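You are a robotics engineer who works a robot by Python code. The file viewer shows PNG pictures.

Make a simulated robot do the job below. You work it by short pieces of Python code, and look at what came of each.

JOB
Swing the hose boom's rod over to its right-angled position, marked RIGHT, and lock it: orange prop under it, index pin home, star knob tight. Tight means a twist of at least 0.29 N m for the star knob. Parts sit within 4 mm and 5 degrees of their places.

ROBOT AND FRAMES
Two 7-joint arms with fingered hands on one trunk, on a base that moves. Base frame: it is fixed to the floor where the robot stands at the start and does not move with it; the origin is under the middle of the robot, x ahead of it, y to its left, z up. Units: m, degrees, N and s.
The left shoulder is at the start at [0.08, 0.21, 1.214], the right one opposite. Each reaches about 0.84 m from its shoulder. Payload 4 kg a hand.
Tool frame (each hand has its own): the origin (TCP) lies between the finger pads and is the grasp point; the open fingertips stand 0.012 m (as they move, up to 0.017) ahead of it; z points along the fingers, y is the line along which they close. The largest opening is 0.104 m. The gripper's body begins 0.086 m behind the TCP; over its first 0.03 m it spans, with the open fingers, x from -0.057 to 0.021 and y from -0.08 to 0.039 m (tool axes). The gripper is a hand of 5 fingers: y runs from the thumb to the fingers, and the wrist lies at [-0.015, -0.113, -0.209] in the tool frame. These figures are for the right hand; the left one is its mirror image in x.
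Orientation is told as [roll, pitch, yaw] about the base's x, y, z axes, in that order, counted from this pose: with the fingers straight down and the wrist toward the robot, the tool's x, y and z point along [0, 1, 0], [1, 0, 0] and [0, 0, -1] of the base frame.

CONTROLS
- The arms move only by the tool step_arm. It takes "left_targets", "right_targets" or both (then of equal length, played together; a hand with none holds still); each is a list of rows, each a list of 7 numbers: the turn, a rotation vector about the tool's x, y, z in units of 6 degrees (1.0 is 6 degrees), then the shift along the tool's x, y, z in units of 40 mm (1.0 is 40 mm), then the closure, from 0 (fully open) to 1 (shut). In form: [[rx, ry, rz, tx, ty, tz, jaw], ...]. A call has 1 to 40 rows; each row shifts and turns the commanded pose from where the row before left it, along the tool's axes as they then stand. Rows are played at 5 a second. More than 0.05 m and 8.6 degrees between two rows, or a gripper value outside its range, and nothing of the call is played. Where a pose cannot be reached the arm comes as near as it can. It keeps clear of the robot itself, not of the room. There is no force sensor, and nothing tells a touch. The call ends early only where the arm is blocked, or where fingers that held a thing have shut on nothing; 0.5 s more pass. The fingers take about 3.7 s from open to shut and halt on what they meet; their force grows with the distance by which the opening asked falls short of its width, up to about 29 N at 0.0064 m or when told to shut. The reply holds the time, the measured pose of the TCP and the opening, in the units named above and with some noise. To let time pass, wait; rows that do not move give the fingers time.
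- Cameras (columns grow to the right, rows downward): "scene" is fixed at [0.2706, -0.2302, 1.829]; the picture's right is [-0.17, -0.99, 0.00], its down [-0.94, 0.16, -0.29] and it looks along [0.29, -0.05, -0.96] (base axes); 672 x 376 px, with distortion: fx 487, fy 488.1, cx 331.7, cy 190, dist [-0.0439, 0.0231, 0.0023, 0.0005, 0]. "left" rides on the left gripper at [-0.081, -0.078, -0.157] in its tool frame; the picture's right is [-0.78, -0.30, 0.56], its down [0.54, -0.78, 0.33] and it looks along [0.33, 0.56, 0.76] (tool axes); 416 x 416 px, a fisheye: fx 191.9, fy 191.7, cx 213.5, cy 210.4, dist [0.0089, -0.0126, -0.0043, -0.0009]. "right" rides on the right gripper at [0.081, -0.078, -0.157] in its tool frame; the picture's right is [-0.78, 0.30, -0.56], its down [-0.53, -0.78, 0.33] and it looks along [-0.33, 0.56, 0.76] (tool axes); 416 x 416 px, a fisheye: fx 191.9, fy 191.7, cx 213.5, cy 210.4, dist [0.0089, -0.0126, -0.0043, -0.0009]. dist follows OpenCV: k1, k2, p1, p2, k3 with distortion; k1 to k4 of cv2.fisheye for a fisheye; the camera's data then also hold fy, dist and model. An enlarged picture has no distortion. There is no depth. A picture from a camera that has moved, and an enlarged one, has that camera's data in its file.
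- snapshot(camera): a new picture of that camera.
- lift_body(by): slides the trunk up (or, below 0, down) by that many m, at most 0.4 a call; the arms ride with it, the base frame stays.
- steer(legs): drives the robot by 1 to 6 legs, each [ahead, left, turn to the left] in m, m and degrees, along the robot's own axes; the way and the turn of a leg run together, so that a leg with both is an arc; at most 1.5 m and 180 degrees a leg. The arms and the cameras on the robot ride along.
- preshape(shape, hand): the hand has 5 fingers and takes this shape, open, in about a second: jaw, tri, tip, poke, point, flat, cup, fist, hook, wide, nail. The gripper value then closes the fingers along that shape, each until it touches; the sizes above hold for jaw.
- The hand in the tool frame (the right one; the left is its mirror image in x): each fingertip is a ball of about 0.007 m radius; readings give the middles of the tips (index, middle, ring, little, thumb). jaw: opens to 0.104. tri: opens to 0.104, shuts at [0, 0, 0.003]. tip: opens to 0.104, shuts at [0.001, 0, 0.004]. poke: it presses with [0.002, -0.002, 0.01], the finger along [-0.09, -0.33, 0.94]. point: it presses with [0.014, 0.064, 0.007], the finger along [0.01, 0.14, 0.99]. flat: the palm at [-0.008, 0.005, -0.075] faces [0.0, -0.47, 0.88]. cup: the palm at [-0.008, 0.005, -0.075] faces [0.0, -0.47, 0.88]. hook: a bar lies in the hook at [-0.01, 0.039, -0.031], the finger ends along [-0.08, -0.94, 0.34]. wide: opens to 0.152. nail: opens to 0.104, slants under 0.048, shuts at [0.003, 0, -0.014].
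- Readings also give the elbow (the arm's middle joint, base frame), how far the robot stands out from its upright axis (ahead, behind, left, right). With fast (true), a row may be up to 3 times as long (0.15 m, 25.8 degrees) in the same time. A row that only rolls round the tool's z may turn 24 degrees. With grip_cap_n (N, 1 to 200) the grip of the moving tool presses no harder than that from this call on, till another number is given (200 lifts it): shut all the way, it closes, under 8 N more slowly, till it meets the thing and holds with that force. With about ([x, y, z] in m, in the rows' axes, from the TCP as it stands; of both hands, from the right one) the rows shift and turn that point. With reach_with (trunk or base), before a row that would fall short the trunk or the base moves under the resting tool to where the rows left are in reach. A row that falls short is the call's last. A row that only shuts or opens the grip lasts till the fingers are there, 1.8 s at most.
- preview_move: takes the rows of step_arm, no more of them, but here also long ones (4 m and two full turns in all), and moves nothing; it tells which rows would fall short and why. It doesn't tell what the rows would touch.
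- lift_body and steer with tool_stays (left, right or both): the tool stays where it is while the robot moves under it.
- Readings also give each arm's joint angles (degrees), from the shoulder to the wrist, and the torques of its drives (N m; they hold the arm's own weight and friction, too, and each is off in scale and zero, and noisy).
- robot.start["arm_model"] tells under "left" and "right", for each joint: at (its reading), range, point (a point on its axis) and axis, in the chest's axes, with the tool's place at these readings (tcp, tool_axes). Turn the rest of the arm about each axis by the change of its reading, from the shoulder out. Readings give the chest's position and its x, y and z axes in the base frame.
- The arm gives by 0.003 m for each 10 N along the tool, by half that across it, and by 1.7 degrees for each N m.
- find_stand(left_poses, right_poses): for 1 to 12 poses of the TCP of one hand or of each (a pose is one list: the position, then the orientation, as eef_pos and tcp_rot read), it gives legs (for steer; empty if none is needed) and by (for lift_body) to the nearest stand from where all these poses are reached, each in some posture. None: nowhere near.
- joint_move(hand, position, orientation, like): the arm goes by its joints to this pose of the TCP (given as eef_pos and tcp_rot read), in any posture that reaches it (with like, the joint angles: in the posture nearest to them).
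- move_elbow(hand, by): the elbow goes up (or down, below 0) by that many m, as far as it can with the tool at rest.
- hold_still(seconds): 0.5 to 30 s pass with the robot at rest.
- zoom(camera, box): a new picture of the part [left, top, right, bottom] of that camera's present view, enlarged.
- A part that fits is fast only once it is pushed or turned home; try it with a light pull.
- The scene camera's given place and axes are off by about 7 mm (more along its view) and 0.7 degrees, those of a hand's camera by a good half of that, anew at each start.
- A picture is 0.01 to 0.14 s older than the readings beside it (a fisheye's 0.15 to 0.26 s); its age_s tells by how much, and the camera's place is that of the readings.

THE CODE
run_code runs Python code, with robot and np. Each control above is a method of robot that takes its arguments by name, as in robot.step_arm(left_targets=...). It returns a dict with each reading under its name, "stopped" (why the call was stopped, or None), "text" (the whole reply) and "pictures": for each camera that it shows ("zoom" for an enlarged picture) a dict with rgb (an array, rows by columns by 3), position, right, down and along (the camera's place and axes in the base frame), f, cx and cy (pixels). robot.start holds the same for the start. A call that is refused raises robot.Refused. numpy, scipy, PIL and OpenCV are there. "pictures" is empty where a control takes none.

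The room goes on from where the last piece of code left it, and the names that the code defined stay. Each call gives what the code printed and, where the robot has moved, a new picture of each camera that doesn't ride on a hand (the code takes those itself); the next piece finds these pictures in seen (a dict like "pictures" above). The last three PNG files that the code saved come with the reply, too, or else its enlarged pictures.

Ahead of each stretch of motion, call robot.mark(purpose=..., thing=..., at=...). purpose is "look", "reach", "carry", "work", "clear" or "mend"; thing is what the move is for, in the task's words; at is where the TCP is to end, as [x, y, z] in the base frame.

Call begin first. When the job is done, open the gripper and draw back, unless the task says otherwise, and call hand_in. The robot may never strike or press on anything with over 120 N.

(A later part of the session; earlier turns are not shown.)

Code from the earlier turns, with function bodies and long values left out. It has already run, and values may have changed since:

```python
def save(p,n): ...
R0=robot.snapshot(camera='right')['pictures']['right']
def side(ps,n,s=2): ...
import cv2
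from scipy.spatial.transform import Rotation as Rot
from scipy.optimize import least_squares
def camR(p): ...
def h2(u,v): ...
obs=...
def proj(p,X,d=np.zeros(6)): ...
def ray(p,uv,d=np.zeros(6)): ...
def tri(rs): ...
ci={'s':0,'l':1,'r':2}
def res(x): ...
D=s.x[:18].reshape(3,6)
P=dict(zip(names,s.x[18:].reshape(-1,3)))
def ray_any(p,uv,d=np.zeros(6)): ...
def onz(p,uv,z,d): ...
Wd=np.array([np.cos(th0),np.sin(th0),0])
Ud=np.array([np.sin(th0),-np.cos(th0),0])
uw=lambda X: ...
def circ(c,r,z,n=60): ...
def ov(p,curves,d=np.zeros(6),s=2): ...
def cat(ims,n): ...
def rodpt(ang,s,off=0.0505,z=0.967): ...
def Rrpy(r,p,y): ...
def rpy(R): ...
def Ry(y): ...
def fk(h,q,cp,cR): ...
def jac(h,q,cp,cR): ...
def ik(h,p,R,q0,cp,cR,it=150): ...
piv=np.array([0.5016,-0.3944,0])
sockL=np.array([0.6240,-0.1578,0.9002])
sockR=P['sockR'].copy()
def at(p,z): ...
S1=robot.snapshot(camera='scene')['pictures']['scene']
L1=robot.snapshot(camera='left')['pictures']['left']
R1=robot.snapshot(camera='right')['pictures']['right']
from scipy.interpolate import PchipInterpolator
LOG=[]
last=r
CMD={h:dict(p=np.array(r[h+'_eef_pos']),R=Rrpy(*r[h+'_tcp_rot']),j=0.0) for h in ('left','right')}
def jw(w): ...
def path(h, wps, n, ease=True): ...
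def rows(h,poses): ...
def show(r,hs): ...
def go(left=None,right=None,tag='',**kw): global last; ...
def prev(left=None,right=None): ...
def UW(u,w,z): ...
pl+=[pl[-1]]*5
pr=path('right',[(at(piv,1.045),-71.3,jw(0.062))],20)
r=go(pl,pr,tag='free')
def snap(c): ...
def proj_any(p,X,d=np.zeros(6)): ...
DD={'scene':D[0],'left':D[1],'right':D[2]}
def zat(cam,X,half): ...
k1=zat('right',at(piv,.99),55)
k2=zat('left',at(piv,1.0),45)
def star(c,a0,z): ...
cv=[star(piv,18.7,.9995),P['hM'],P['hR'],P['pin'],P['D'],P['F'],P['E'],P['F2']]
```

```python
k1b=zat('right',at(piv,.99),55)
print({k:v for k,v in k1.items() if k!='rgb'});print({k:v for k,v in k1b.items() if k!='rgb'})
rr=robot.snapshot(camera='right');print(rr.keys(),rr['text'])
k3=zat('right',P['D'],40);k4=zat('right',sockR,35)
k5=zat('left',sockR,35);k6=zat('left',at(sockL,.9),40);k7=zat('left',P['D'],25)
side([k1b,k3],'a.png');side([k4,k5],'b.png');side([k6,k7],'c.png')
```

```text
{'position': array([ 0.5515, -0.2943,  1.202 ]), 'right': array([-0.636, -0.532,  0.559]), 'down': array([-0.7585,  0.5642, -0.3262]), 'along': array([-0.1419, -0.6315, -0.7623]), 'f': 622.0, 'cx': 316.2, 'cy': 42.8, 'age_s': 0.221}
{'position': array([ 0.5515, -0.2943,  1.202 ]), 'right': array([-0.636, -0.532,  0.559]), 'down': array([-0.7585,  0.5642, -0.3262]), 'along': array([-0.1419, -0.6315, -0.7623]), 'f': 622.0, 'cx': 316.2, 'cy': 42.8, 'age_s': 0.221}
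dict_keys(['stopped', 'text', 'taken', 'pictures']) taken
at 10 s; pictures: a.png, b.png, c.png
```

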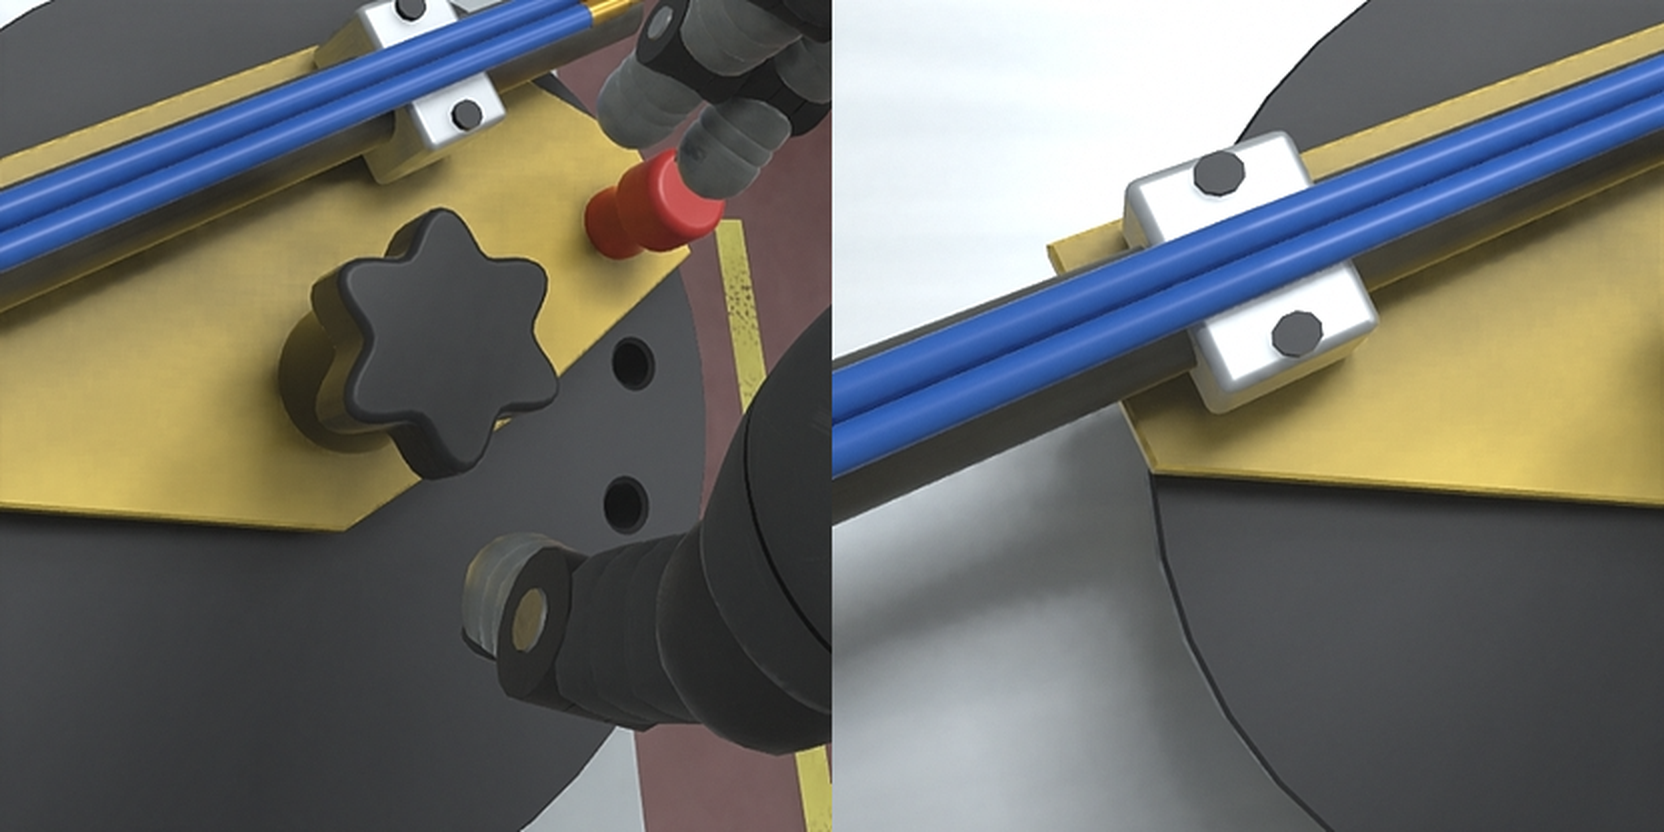

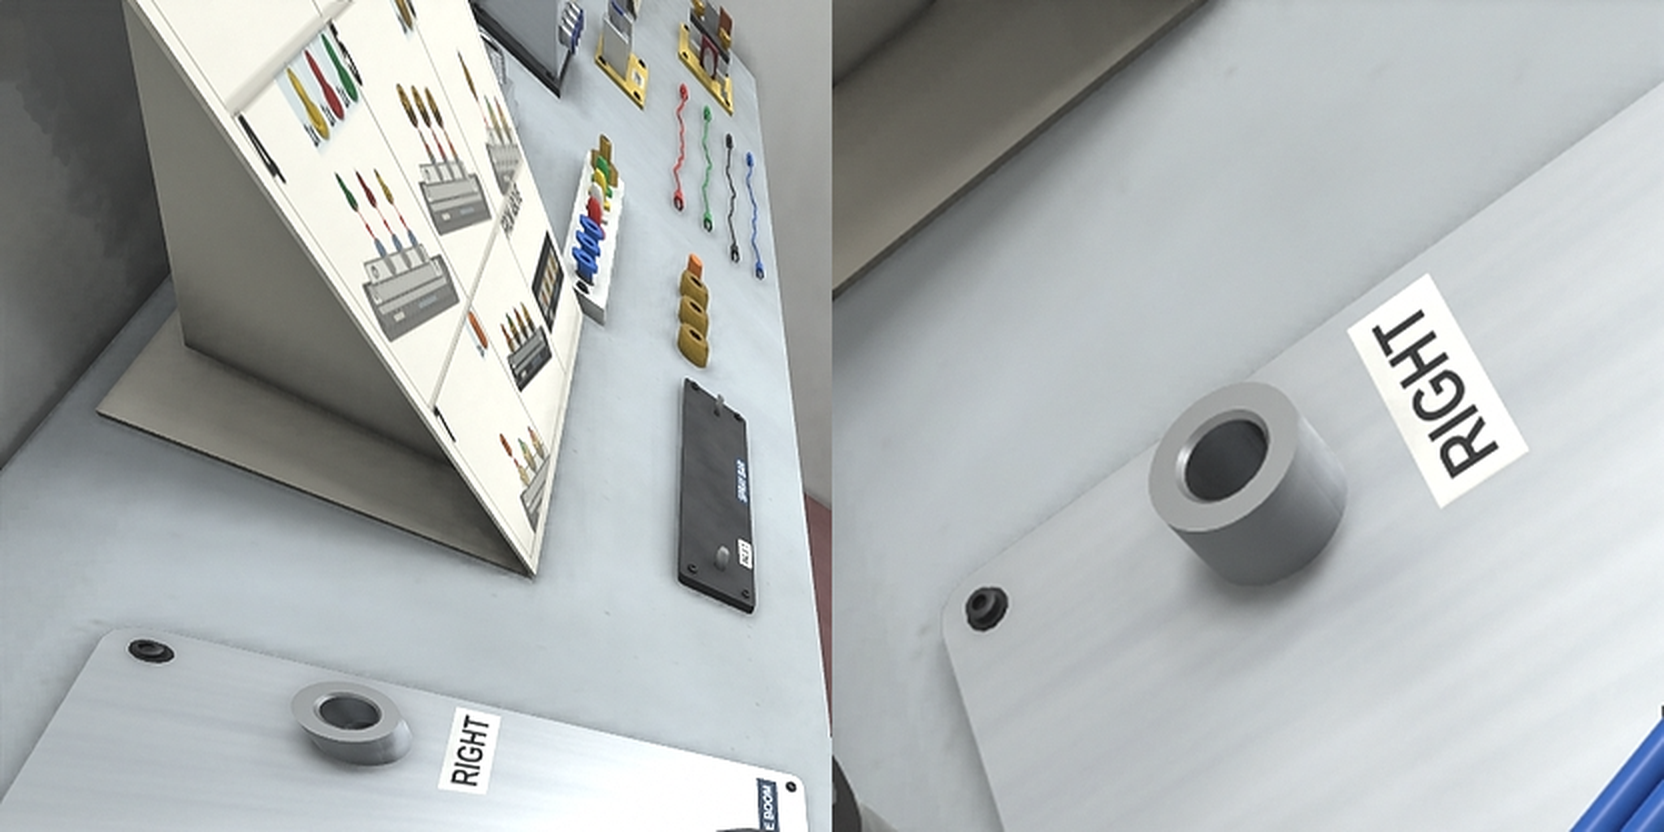

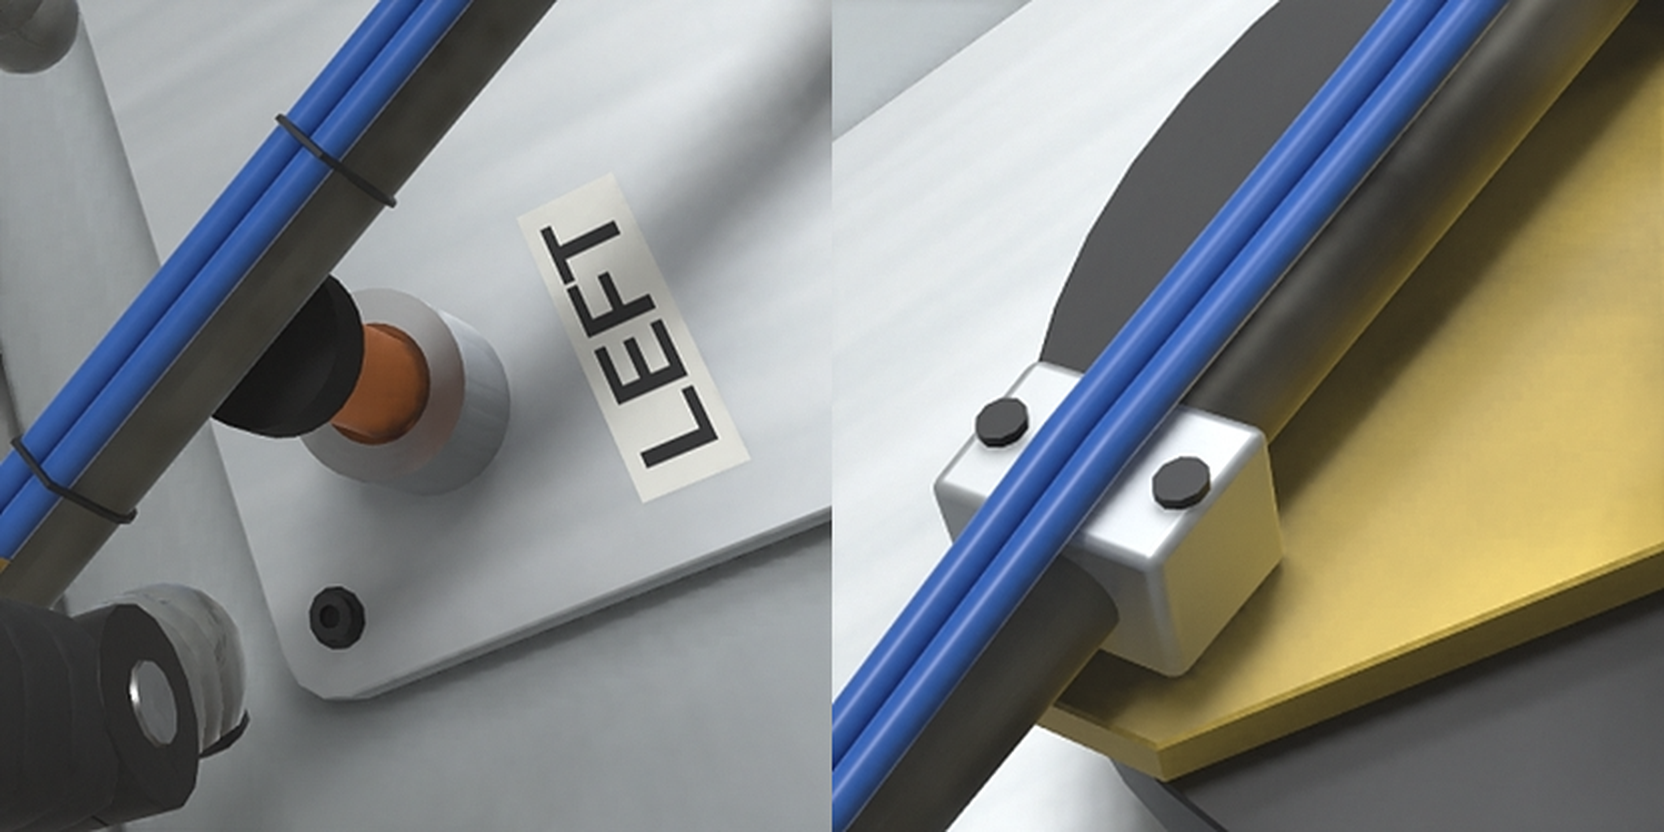

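```python
kn1=np.mean([(441,210),(543,268),(556,398),(462,468),(350,412),(343,266)],0)
new={
'A':[('l1',k6,h2(330,616))],
'B':[('l1',k5,h2(983,604)),('r1',k4,h2(149,647))],
'sockR':[('l1',k5,h2(1223,456)),('r1',k4,h2(346,712))],
'D':[('l1',k7,h2(1181,481)),('r1',k3,h2(1297,332))],
'E':[('l1',k7,h2(1001,420)),('r1',k3,h2(1219,173))],
'F':[('l1',k2,h2(266,636)),('r1',k1b,h2(467,114))],
'F2':[('l1',k2,h2(218,633)),('r1',k1b,h2(411,6))],
'knob':[('r1',k1b,h2(*kn1))],
'hM':[('l1',k2,h2(459,654)),('r1',k1b,h2(633,363))],
'hR':[('l1',k2,h2(504,696)),('r1',k1b,h2(626,504))],
'lab1':[('l1',k6,h2(517,217))],'lab2':[('l1',k6,h2(612,173))],
'lab3':[('l1',k5,h2(1347,329)),('r1',k4,h2(456,707))],
'lab4':[('l1',k5,h2(1428,273)),('r1',k4,h2(501,714))],
'lab5':[('l1',k5,h2(1442,508)),('r1',k4,h2(439,789))],
'lab6':[('l1',k5,h2(1529,450)),('r1',k4,h2(488,794))],
'L':[('r1',k4,h2(791,786)),('l1',k2,h2(193,639))],
}
for n in new: obs[n]+=new[n]
def bundle(obs,groups):
    names=list(obs);views=sorted({k for n in obs for k,_,_ in obs[n]});nv=len(views)
    pre={n:[(k,camR(p),np.array(p['position']),np.array([(uv[0]-p['cx'])/p['f'],(uv[1]-p['cy'])/p['f'],1])) for k,p,uv in obs[n]] for n in names}
    def res(x):
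        Dm=x[:18].reshape(3,6);V=x[18:18+6*nv].reshape(nv,6);b=x[18+6*nv:21+6*nv];Pp=x[21+6*nv:].reshape(-1,3);r=[]
        Rv={k:Rot.from_rotvec(Dm[ci[k[0]]][3:]+V[i][3:]).as_matrix() for i,k in enumerate(views)};Rb=Rot.from_rotvec([0,0,b[2]]).as_matrix()
        for i,n in enumerate(names):
            for k,R,c,v in pre[n]:
                d=Dm[ci[k[0]]]+V[views.index(k)];c=c+R@d[:3];v=R@Rv[k]@v;v/=np.linalg.norm(v)
                if k in('l','r'): c=Rb@c+[b[0],b[1],0];v=Rb@v
                r+=list(np.cross(Pp[i]-c,v)/0.0004)
        r+=list(Dm[0]/np.array([.004,.004,.007,.007,.007,.007]))
        for j in (1,2): r+=list(Dm[j]/np.array([.0025,.0025,.004,.0045,.0045,.0045]))
        r+=list((V/np.array([.0007]*3+[.002]*3)).ravel());r+=list(b/np.array([.002,.002,.002]))
        g=lambda n:Pp[names.index(n)][2]
        for grp in groups:
            m=np.mean([g(n) for n in grp]);r+=[(g(n)-m)/0.0003 for n in grp]
        return np.array(r)
    X=np.array([tri([ray(p,uv) for k,p,uv in obs[n]])[0] for n in names])
    s=least_squares(res,np.r_[np.zeros(21+6*nv),X.ravel()],x_scale=0.001)
    return s.x[:18].reshape(3,6),dict(zip(views,s.x[18:18+6*nv].reshape(nv,6))),s.x[18+6*nv:21+6*nv],dict(zip(names,s.x[21+6*nv:].reshape(-1,3))),s.cost
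GR=(['A','B','K','L'],['lab%d'%i for i in range(1,7)],['D','E','F','F2'],['hM','hR'])
D2,V2,b2,P2,c2=bundle(obs,GR)
print(D2,b2,c2);print(V2)
for n in P2: print(n,P2[n],(P2[n]-P[n])*1000)
def tipsW(r,h):
    return np.array(r[h+'_eef_pos'])+np.array(r[h+'_fingertips'])[[0,1,4]]@Rrpy(*r[h+'_tcp_rot']).T
def ball(p,c,rad):
    v=c-p['position'];v/=np.linalg.norm(v);a=np.cross(v,[0,0,1.]);a/=np.linalg.norm(a);b=np.cross(v,a);t=np.linspace(0,2*np.pi,40)[:,None]
    return c+rad*(np.cos(t)*a+np.sin(t)*b)
cv=[star(P2['knob'],18.7,P2['knob'][2]-.001)]
cat([ov(k2,cv+[ball(k2,c,.007) for c in tipsW(last,'right')],D2[1]+V2['l1']),ov(k1,cv+[ball(k1,c,.007) for c in tipsW(last,'right')],D2[2]+V2['r1'])],'a.png')
```

```text
[[ 0.0046  0.0024 -0.0058  0.0001 -0.0011  0.0022]
 [ 0.0005 -0.0013 -0.0011  0.0017 -0.0013 -0.0041]
 [-0.0009 -0.0016  0.0033 -0.0006  0.005   0.0016]] [0.0012 0.0011 0.0003] 62.107785874447394
{'l': array([ 0.0002,  0.0001, -0.0001,  0.0012,  0.0001,  0.0008]), 'l1': array([-0.0001, -0.0002,  0.0001, -0.0008, -0.0004, -0.0016]), 'r': array([ 0.    , -0.0004, -0.0001,  0.0008, -0.0002, -0.0003]), 'r1': array([-0.0001,  0.0003,  0.0002, -0.0009,  0.0011,  0.0006]), 's': array([ 0.0001,  0.0001, -0.0001,  0.    , -0.0001,  0.0002])}
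A [ 0.6272 -0.1102  0.8767] [ 5.6441  1.1634 -2.3158]
B [ 0.839  -0.2983  0.8767] [ 7.2214 -0.2601 -2.254 ]
sockR [ 0.7681 -0.3361  0.8988] [ 5.8308 -0.0648 -1.4383]
D [ 0.5633 -0.3346  0.9809] [ 4.5598 -0.2727 -1.7288]
E [ 0.588  -0.3419  0.9809] [ 4.7492 -0.31   -1.7088]
F [ 0.5322 -0.4393  0.9809] [ 4.4107 -0.7747 -1.7382]
F2 [ 0.5569 -0.4467  0.9809] [ 4.2938 -0.7116 -1.7323]
knob [ 0.5064 -0.3953  0.9975] [ 5.0215 -0.8346 -3.2104]
pin [ 0.4845 -0.4699  0.9814] [ 4.1763 -0.9296 -2.0886]
hM [ 0.4553 -0.4535  0.9421] [ 4.0067 -0.6849 -2.1403]
hR [ 0.4356 -0.4262  0.9421] [ 3.9502 -0.6521 -2.1175]
K [ 0.3959 -0.3701  0.8767] [ 3.9443 -0.27   -2.287 ]
L [ 0.6084 -0.5584  0.8768] [ 5.0591 -1.2924 -2.2585]
lab1 [ 0.6274 -0.2006  0.8739] [ 5.4379  0.5301 -2.3405]
lab2 [ 0.6126 -0.2166  0.8739] [ 5.3827  0.489  -2.3597]
lab3 [ 0.772 -0.385  0.874] [ 6.6537 -0.4271 -2.3211]
lab4 [ 0.7579 -0.4017  0.8738] [ 6.9463 -0.9518 -2.3837]
lab5 [ 0.7257 -0.3442  0.874 ] [ 5.9261 -0.2595 -2.2862]
lab6 [ 0.7114 -0.3607  0.8738] [ 6.1705 -0.6373 -2.3482]
at 10 s; pictures: a.png
```

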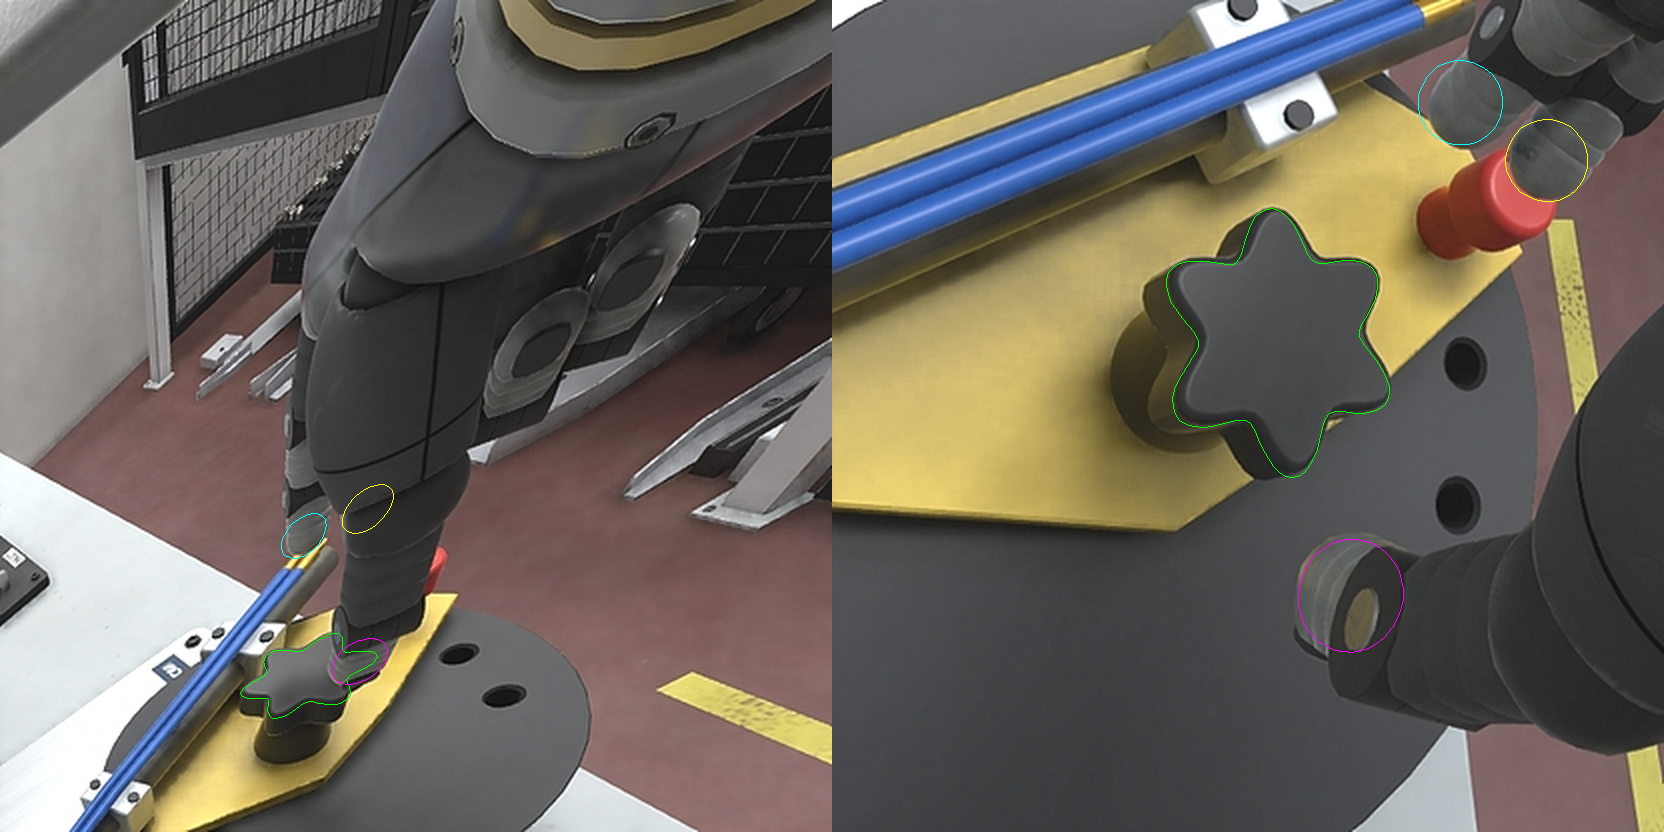

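```python
P=P2;D=D2;DD={'scene':D[0]+V2['s'],'left':D[1]+0.7*V2['l1'],'right':D[2]+0.7*V2['r1']}
piv=np.array([0.5062,-0.3952,0]);sockR=P['sockR'].copy()
def sync(h):
    CMD[h]['p']=np.array(last[h+'_eef_pos']);CMD[h]['R']=Rrpy(*last[h+'_tcp_rot'])
def ev(a): return np.array([np.cos(np.radians(a)),np.sin(np.radians(a)),0])
def kpose(y,z=0.9935): return at(piv,z)+0.0012*ev(y)
sync('right');sync('left')
r=go(right=path('right',[(kpose(-71.3,1.02),-71.3,jw(0.06)),(kpose(-71.3),-71.3,jw(0.058))],7),tag='free')
k1=zat('right',at(piv,.99),55);k2=zat('left',at(piv,.99),30)
cv=[star(piv,18.7,.997)]
cat([ov(k2,cv,DD['left']),ov(k1,cv,DD['right'])],'a.png')
```

```text
t 11.5 stopped None chest z 1.2148
right [0.5062, -0.3948, 0.9921] [0.2, 0.1, -71.3] err mm [-0.4  1.5 -1.4] [0.2 0.1 0. ] w 0.0592
   q [-12.4, 88.9, -90.7, 56.0, 52.7, -94.2, 97.9] tau [0.22, 13.57, 2.43, 0.39, -0.79, -0.1, 0.12] elbow [-0.198  -0.2469  1.2088]
   tips [[0.0079, 0.0359, 0.0043], [-0.0091, 0.0364, 0.0042], [-0.0002, -0.0377, 0.0035]]
at 11 s; pictures: scene, a.png
```

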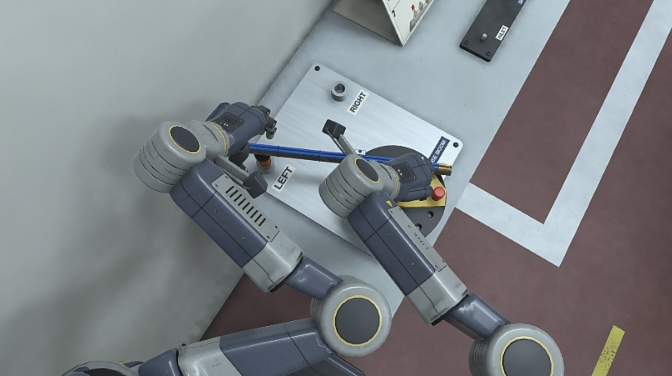

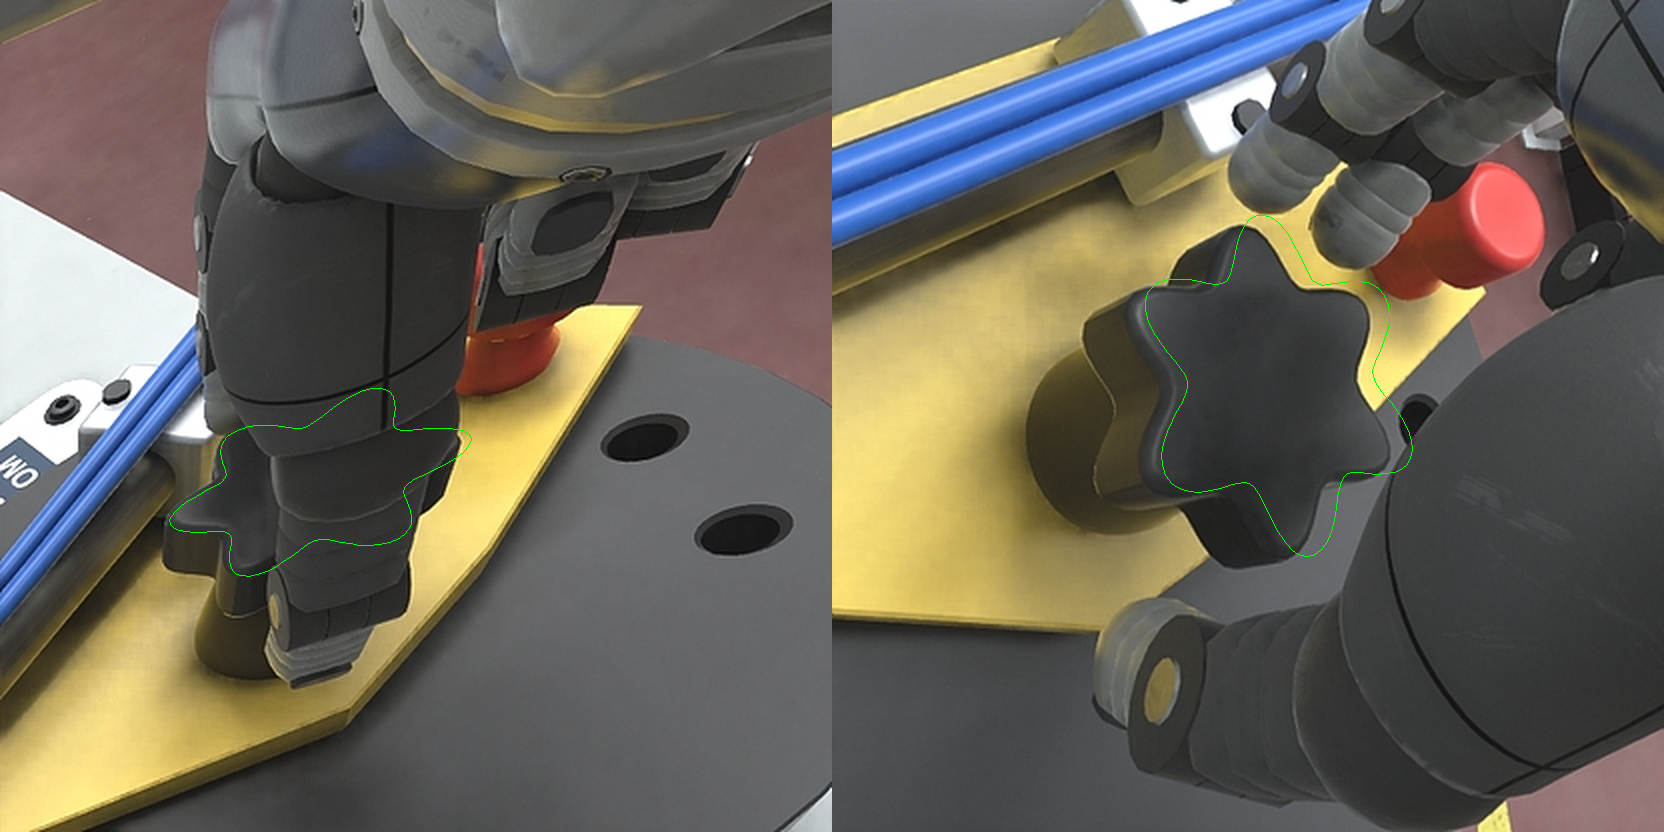

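```python
def hold(h,j,n=1): return [(CMD[h]['p'],CMD[h]['R'],j)]*n
g=(kpose(-71.3,0.9945),Ry(-71.3),1.0)
r=go(right=[g]*3,tag='knobgrip',grip_cap_n=200)
k1=zat('right',at(piv,.99),55);k2=zat('left',at(piv,.99),30)
cat([ov(k2,cv,DD['left']),ov(k1,cv,DD['right'])],'a.png')
print(tipsW(r,'right')-piv)
```

```text
t 12.5 stopped None chest z 1.2148
right [0.5054, -0.3963, 0.9934] [0.2, 0.1, -71.3] err mm [-1.2  0.  -1.1] [0.2 0.1 0. ] w 0.044
   q [-12.4, 89.0, -90.6, 56.0, 52.8, -94.3, 97.7] tau [-0.59, 13.8, 4.09, 0.32, -0.68, 0.02, 0.03] elbow [-0.1955 -0.2455  1.2104]
   tips [[0.009, 0.031, 0.0037], [-0.009, 0.0312, 0.0047], [0.0001, -0.0271, 0.0031]]
[[ 0.0177 -0.0276  0.9897]
 [ 0.0007 -0.0335  0.9886]
 [-0.0094  0.0246  0.9903]]
at 13 s; pictures: scene, a.png
```

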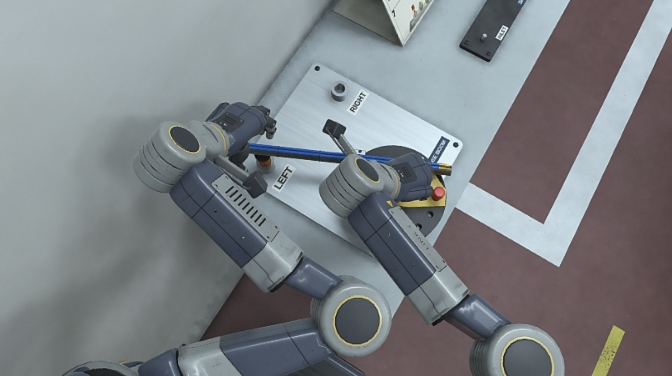

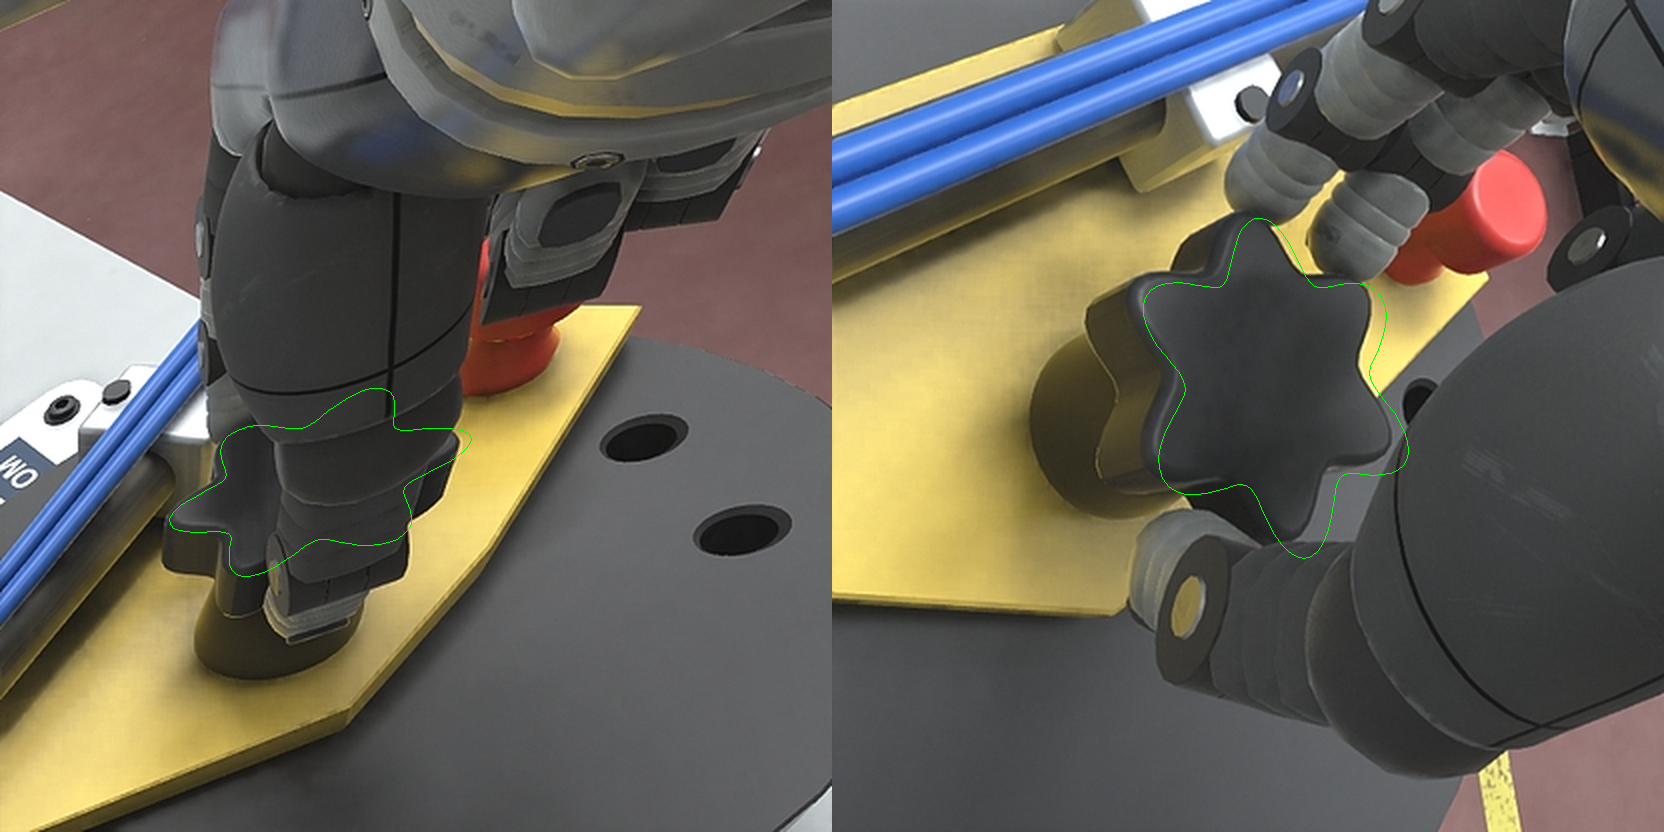

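```python
def arc(h,c,da,n,j=None,dz=0,ease=True):
    t=np.arange(1,n+1)/n
    if ease:t=0.5*t+0.5*(3*t**2-2*t**3)
    o=[];c=at(c,0)
    for x in t:
        Q=Rot.from_euler('z',da*x,degrees=True).as_matrix();o.append((c+Q@(CMD[h]['p']-c)+[0,0,dz*x],Q@CMD[h]['R'],CMD[h]['j'] if j is None else j))
    return o
kcen=CMD['right']['p']+0.0013*ev(-71.3)
robot.mark(purpose='work',thing='star knob',at=[float(x) for x in kcen])
r=go(right=arc('right',kcen,15,4),tag='loosen15')
k1=zat('right',at(piv,.99),55);k2=zat('left',at(piv,.99),30)
cv=[star(piv,18.7+15,.997)]
cat([ov(k2,cv,DD['left']),ov(k1,cv,DD['right'])],'a.png')
```

```text
t 14.1 stopped None chest z 1.2133
right [0.5059, -0.396, 0.9923] [0.0, 0.0, -56.2] err mm [-0.4  0.5 -2.2] [0.  0.  0.1] w 0.0345
   q [-6.3, 89.9, -91.7, 64.3, 53.5, -86.1, 87.7] tau [-0.8, 13.32, 4.56, 0.49, -0.78, 0.69, 0.11] elbow [-0.1941 -0.2746  1.2134]
   tips [[0.0084, 0.0276, 0.0043], [-0.0085, 0.0278, 0.0033], [0.0009, -0.0213, 0.0018]]
at 14 s; pictures: scene, a.png
```

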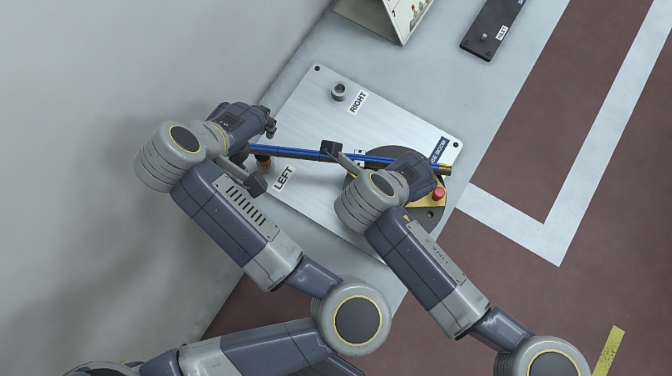

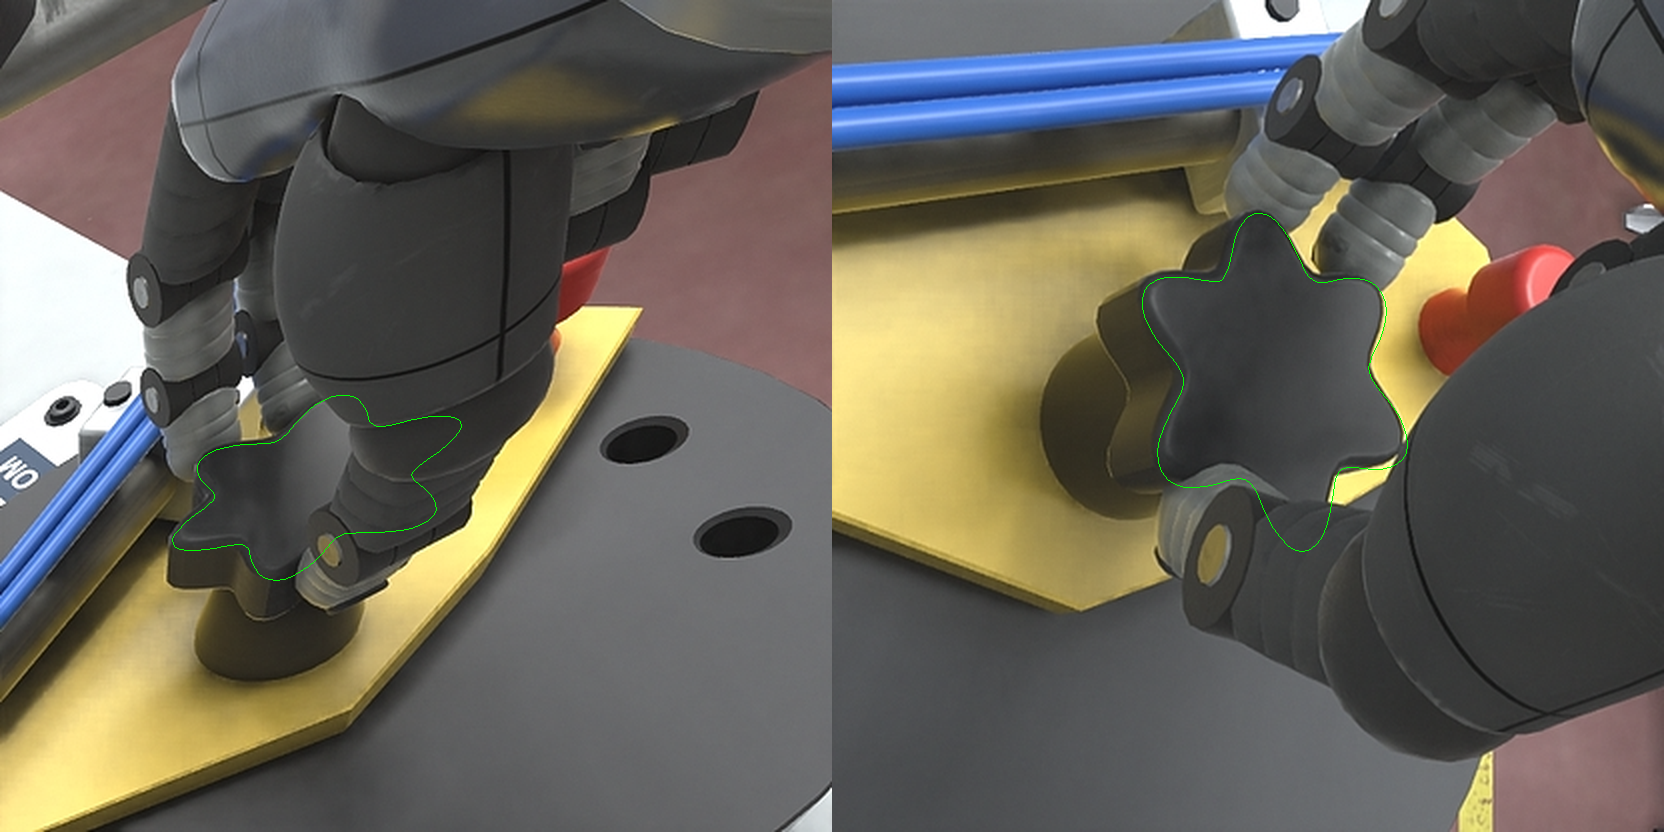

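```python
kcen=CMD['right']['p']+0.0008*ev(-56.3)
pr=arc('right',kcen,105,17,dz=0.001)
prev(right=pr)
r=go(right=pr,tag='loosen120')
k1=zat('right',at(piv,.99),55);k2=zat('left',at(piv,.99),30)
cv=[star(piv,18.7+120,.997)]
cat([ov(k2,cv,DD['left']),ov(k1,cv,DD['right'])],'a.png')
```

```text
every row is in reach
right fingertips at the last pose, as now bent (base frame): [[0.519, -0.37, 0.991], [0.532, -0.382, 0.992], [0.522, -0.418, 1.059], [0.531, -0.426, 1.064], [0.493, -0.413, 0.993]]
t 17.8 stopped None chest z 1.2142
right [0.5077, -0.3983, 0.9957] [-0.1, 0.0, 48.6] err mm [ 1.5 -0.5  0.2] [-0.1  0.  -0.1] w 0.0332
   q [2.9, 81.7, -72.2, 45.6, 99.9, -72.4, -52.2] tau [-2.94, 14.96, 5.15, 3.5, 1.1, 0.6, 0.13] elbow [-0.2003 -0.3244  1.1641]
   tips [[0.0084, 0.0276, 0.0043], [-0.0091, 0.0272, 0.0035], [0.0004, -0.0205, 0.0028]]
at 18 s; pictures: scene, a.png
```

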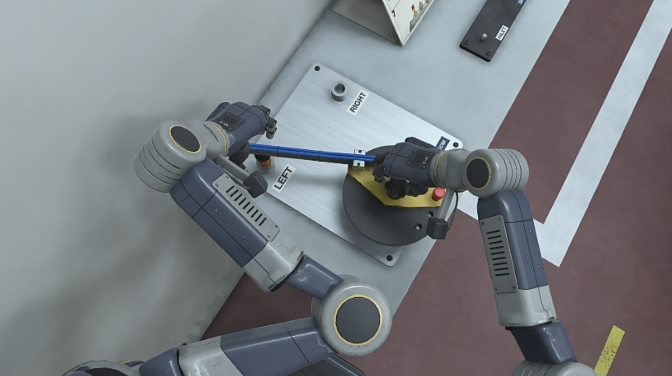

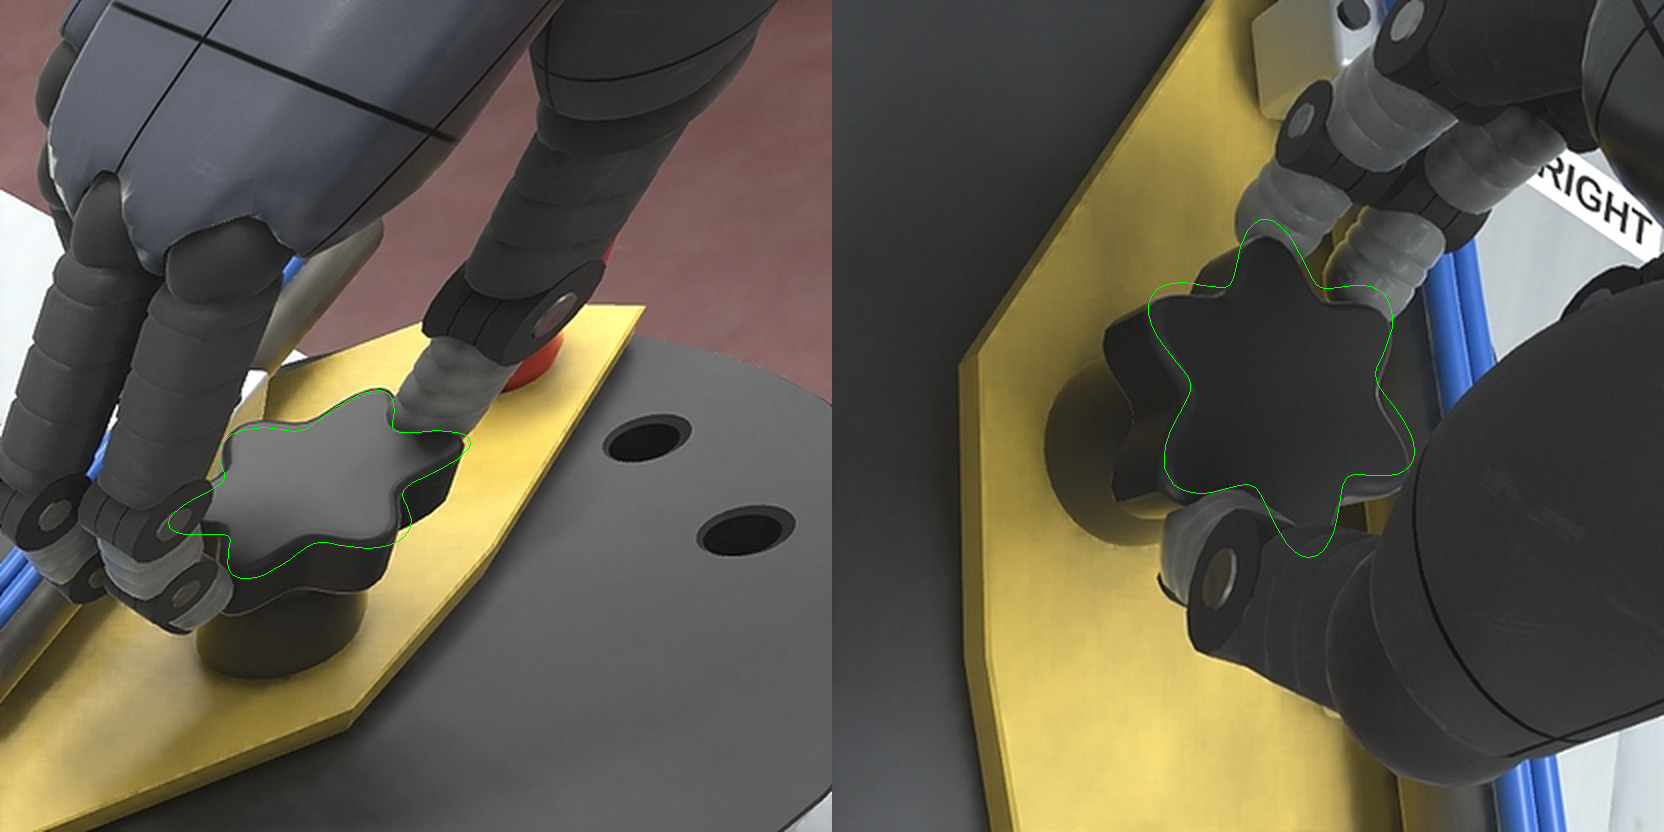

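```python
pin0=at(P['pin'],0)
robot.mark(purpose='reach',thing='index pin',at=[float(pin0[0]),float(pin0[1]),0.977])
p0=CMD['right']['p'].copy()
op=hold('right',jw(0.054),1)
CMD['right']['j']=jw(0.054)
pr=op+path('right',[(p0+[0,0,0.026],48,jw(0.054)),(at(pin0,1.016),22,jw(0.042)),(at(pin0,0.998),20,jw(0.04))],13)
pr+=[pr[-1]]
pl=path('left',[(rodpt(73.5,.21,z=1.005),-16.5,jw(0.05))],14);pl+=[pl[-1]]
prev(pl,pr)
r=go(pl,pr,tag='free')
k1=zat('right',at(pin0,.975),45);k2=zat('left',rodpt(73.5,.21),60)
cv=[circ(pin0,.01,.980),circ(pin0,.009,.950),P['hM'],P['hR']]
cat([ov(k2,[np.array([rodpt(73.5,s,z=.981) for s in (.1,.3)])],DD['left']),ov(k1,cv,DD['right'])],'a.png')
```

```text
every row is in reach
left fingertips at the last pose, as now bent (base frame): [[0.647, -0.227, 1.003], [0.652, -0.211, 1.003], [0.614, -0.183, 1.061], [0.616, -0.172, 1.068], [0.577, -0.198, 1.003]]
right fingertips at the last pose, as now bent (base frame): [[0.509, -0.451, 0.993], [0.514, -0.469, 0.993], [0.49, -0.494, 1.063], [0.492, -0.506, 1.067], [0.465, -0.476, 0.994]]
t 21.2 stopped None chest z 1.2123
left [0.6142, -0.2092, 1.0069] [0.0, 0.1, -16.5] err mm [-0.1 -1.   1.9] [0.  0.1 0. ] w 0.0505
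   q [-42.0, 77.1, 78.3, 102.0, -59.3, -72.6, -33.5] tau [-0.61, 11.5, -5.39, 2.73, 0.26, 0.62, 0.04] elbow [-0.2947 -0.0819  1.1436]
   tips [[-0.009, 0.0322, 0.0045], [0.0088, 0.0327, 0.0041], [-0.0002, -0.0329, 0.0032]]
right [0.486, -0.47, 0.9969] [0.2, -0.2, 20.2] err mm [ 1.5 -0.1 -1.1] [ 0.2 -0.2  0.2] w 0.0404
   q [16.8, 82.8, -78.8, 60.6, 90.9, -61.1, -21.5] tau [-0.26, 12.84, 4.62, 1.76, 0.09, 0.78, 0.04] elbow [-0.2167 -0.3953  1.1721]
   tips [[0.0095, 0.0266, 0.0044], [-0.0091, 0.0272, 0.0035], [0.0003, -0.0279, 0.0031]]
at 21 s; pictures: scene, a.png
```

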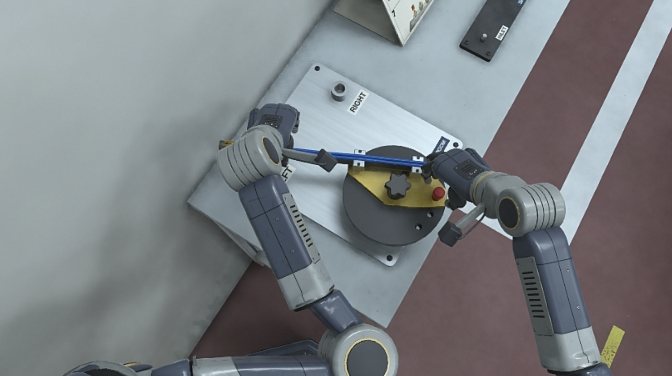

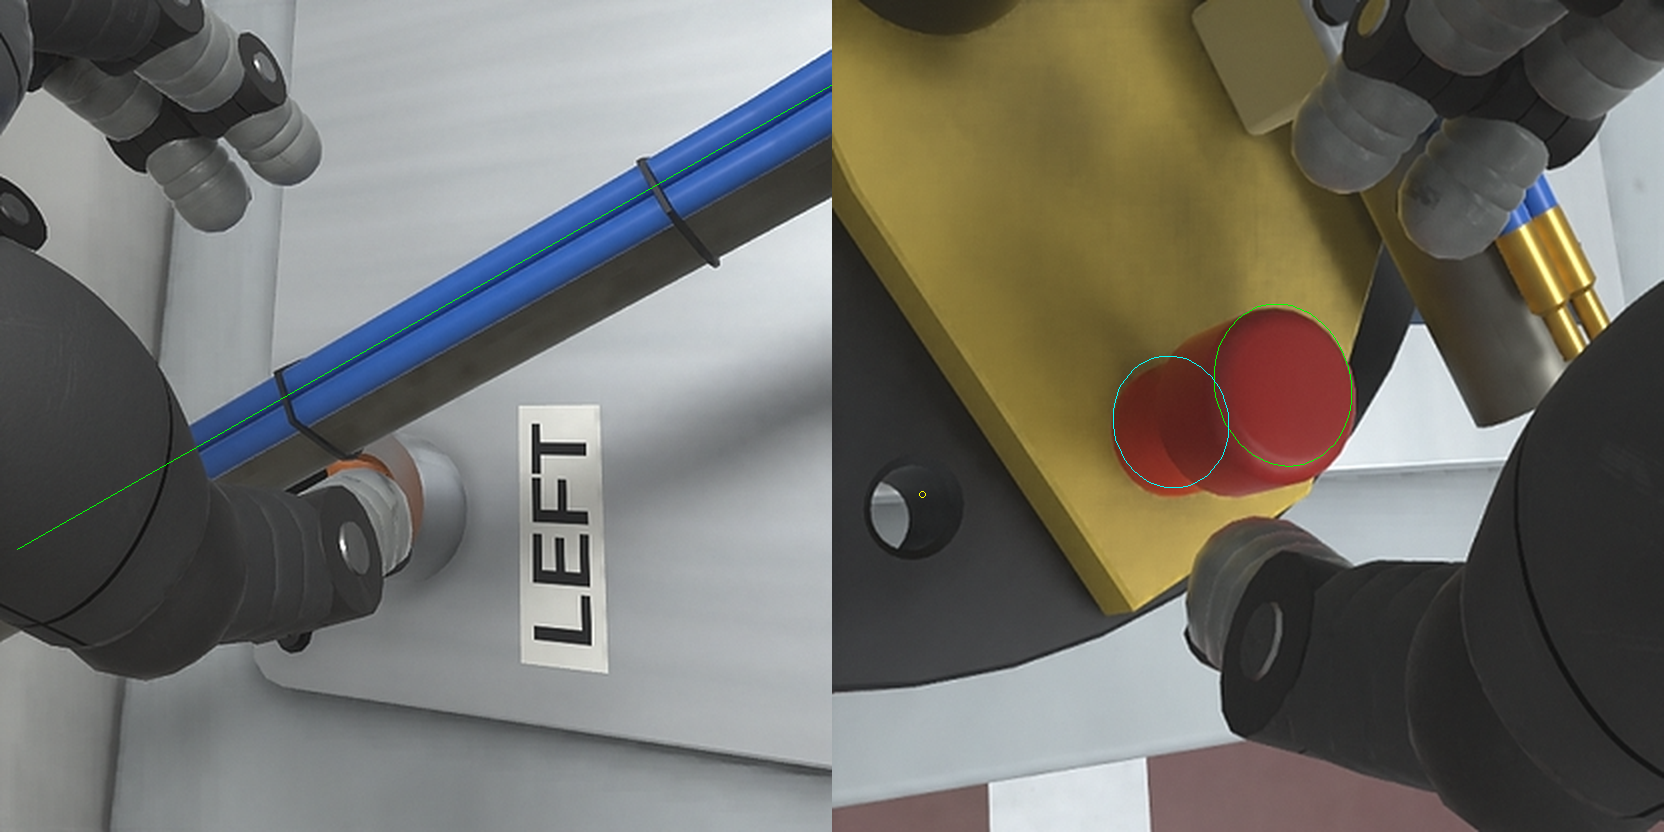

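```python
def TR(h,r=None):
    r=r or last;return np.array(r[h+'_eef_pos']),Rrpy(*r[h+'_tcp_rot'])
for h,k in (('right',k1),('left',k2)):
    p,R=TR(h);print(h,R.T@(k['position']-p),(R.T@camR(k)).T)
p,R=TR('right',robot.start);print(R.T@(R0['position']-p))
pt=onz(k1,h2(1286,392),0.980,DD['right']);pb=onz(k1,h2(1172,430),0.950,DD['right']);hm=onz(k1,h2(914,506),0.9421,DD['right'])
p,R=TR('right');print(pt,pb,hm,pt-p,R.T@(pt-p))
kp0=k1
zs=zat('scene',at(pin0,.96)+[0,.03,0],32);zl=zat('left',at(pin0,.96),16)
cat([ov(zs,[star(piv,18.7,.997)]+cv,DD['scene'])],'a.png');cat([ov(zl,cv,DD['left'])],'b.png')
```

```text
right [ 0.083  -0.0788 -0.1576] [[-0.7753  0.2978 -0.557 ]
 [-0.5362 -0.7763  0.3313]
 [-0.3338  0.5556  0.7615]]
left [-0.083  -0.078  -0.1572] [[-0.7768 -0.2968  0.5555]
 [ 0.5345 -0.7771  0.3322]
 [ 0.3331  0.555   0.7623]]
[ 0.0804 -0.0781 -0.1574]
[ 0.4839 -0.4707  0.98  ] [ 0.4836 -0.4707  0.95  ] [ 0.4535 -0.4537  0.9421] [-0.0021 -0.0007 -0.0169] [ 0.     -0.0023  0.0169]
at 21 s; pictures: a.png, b.png
```

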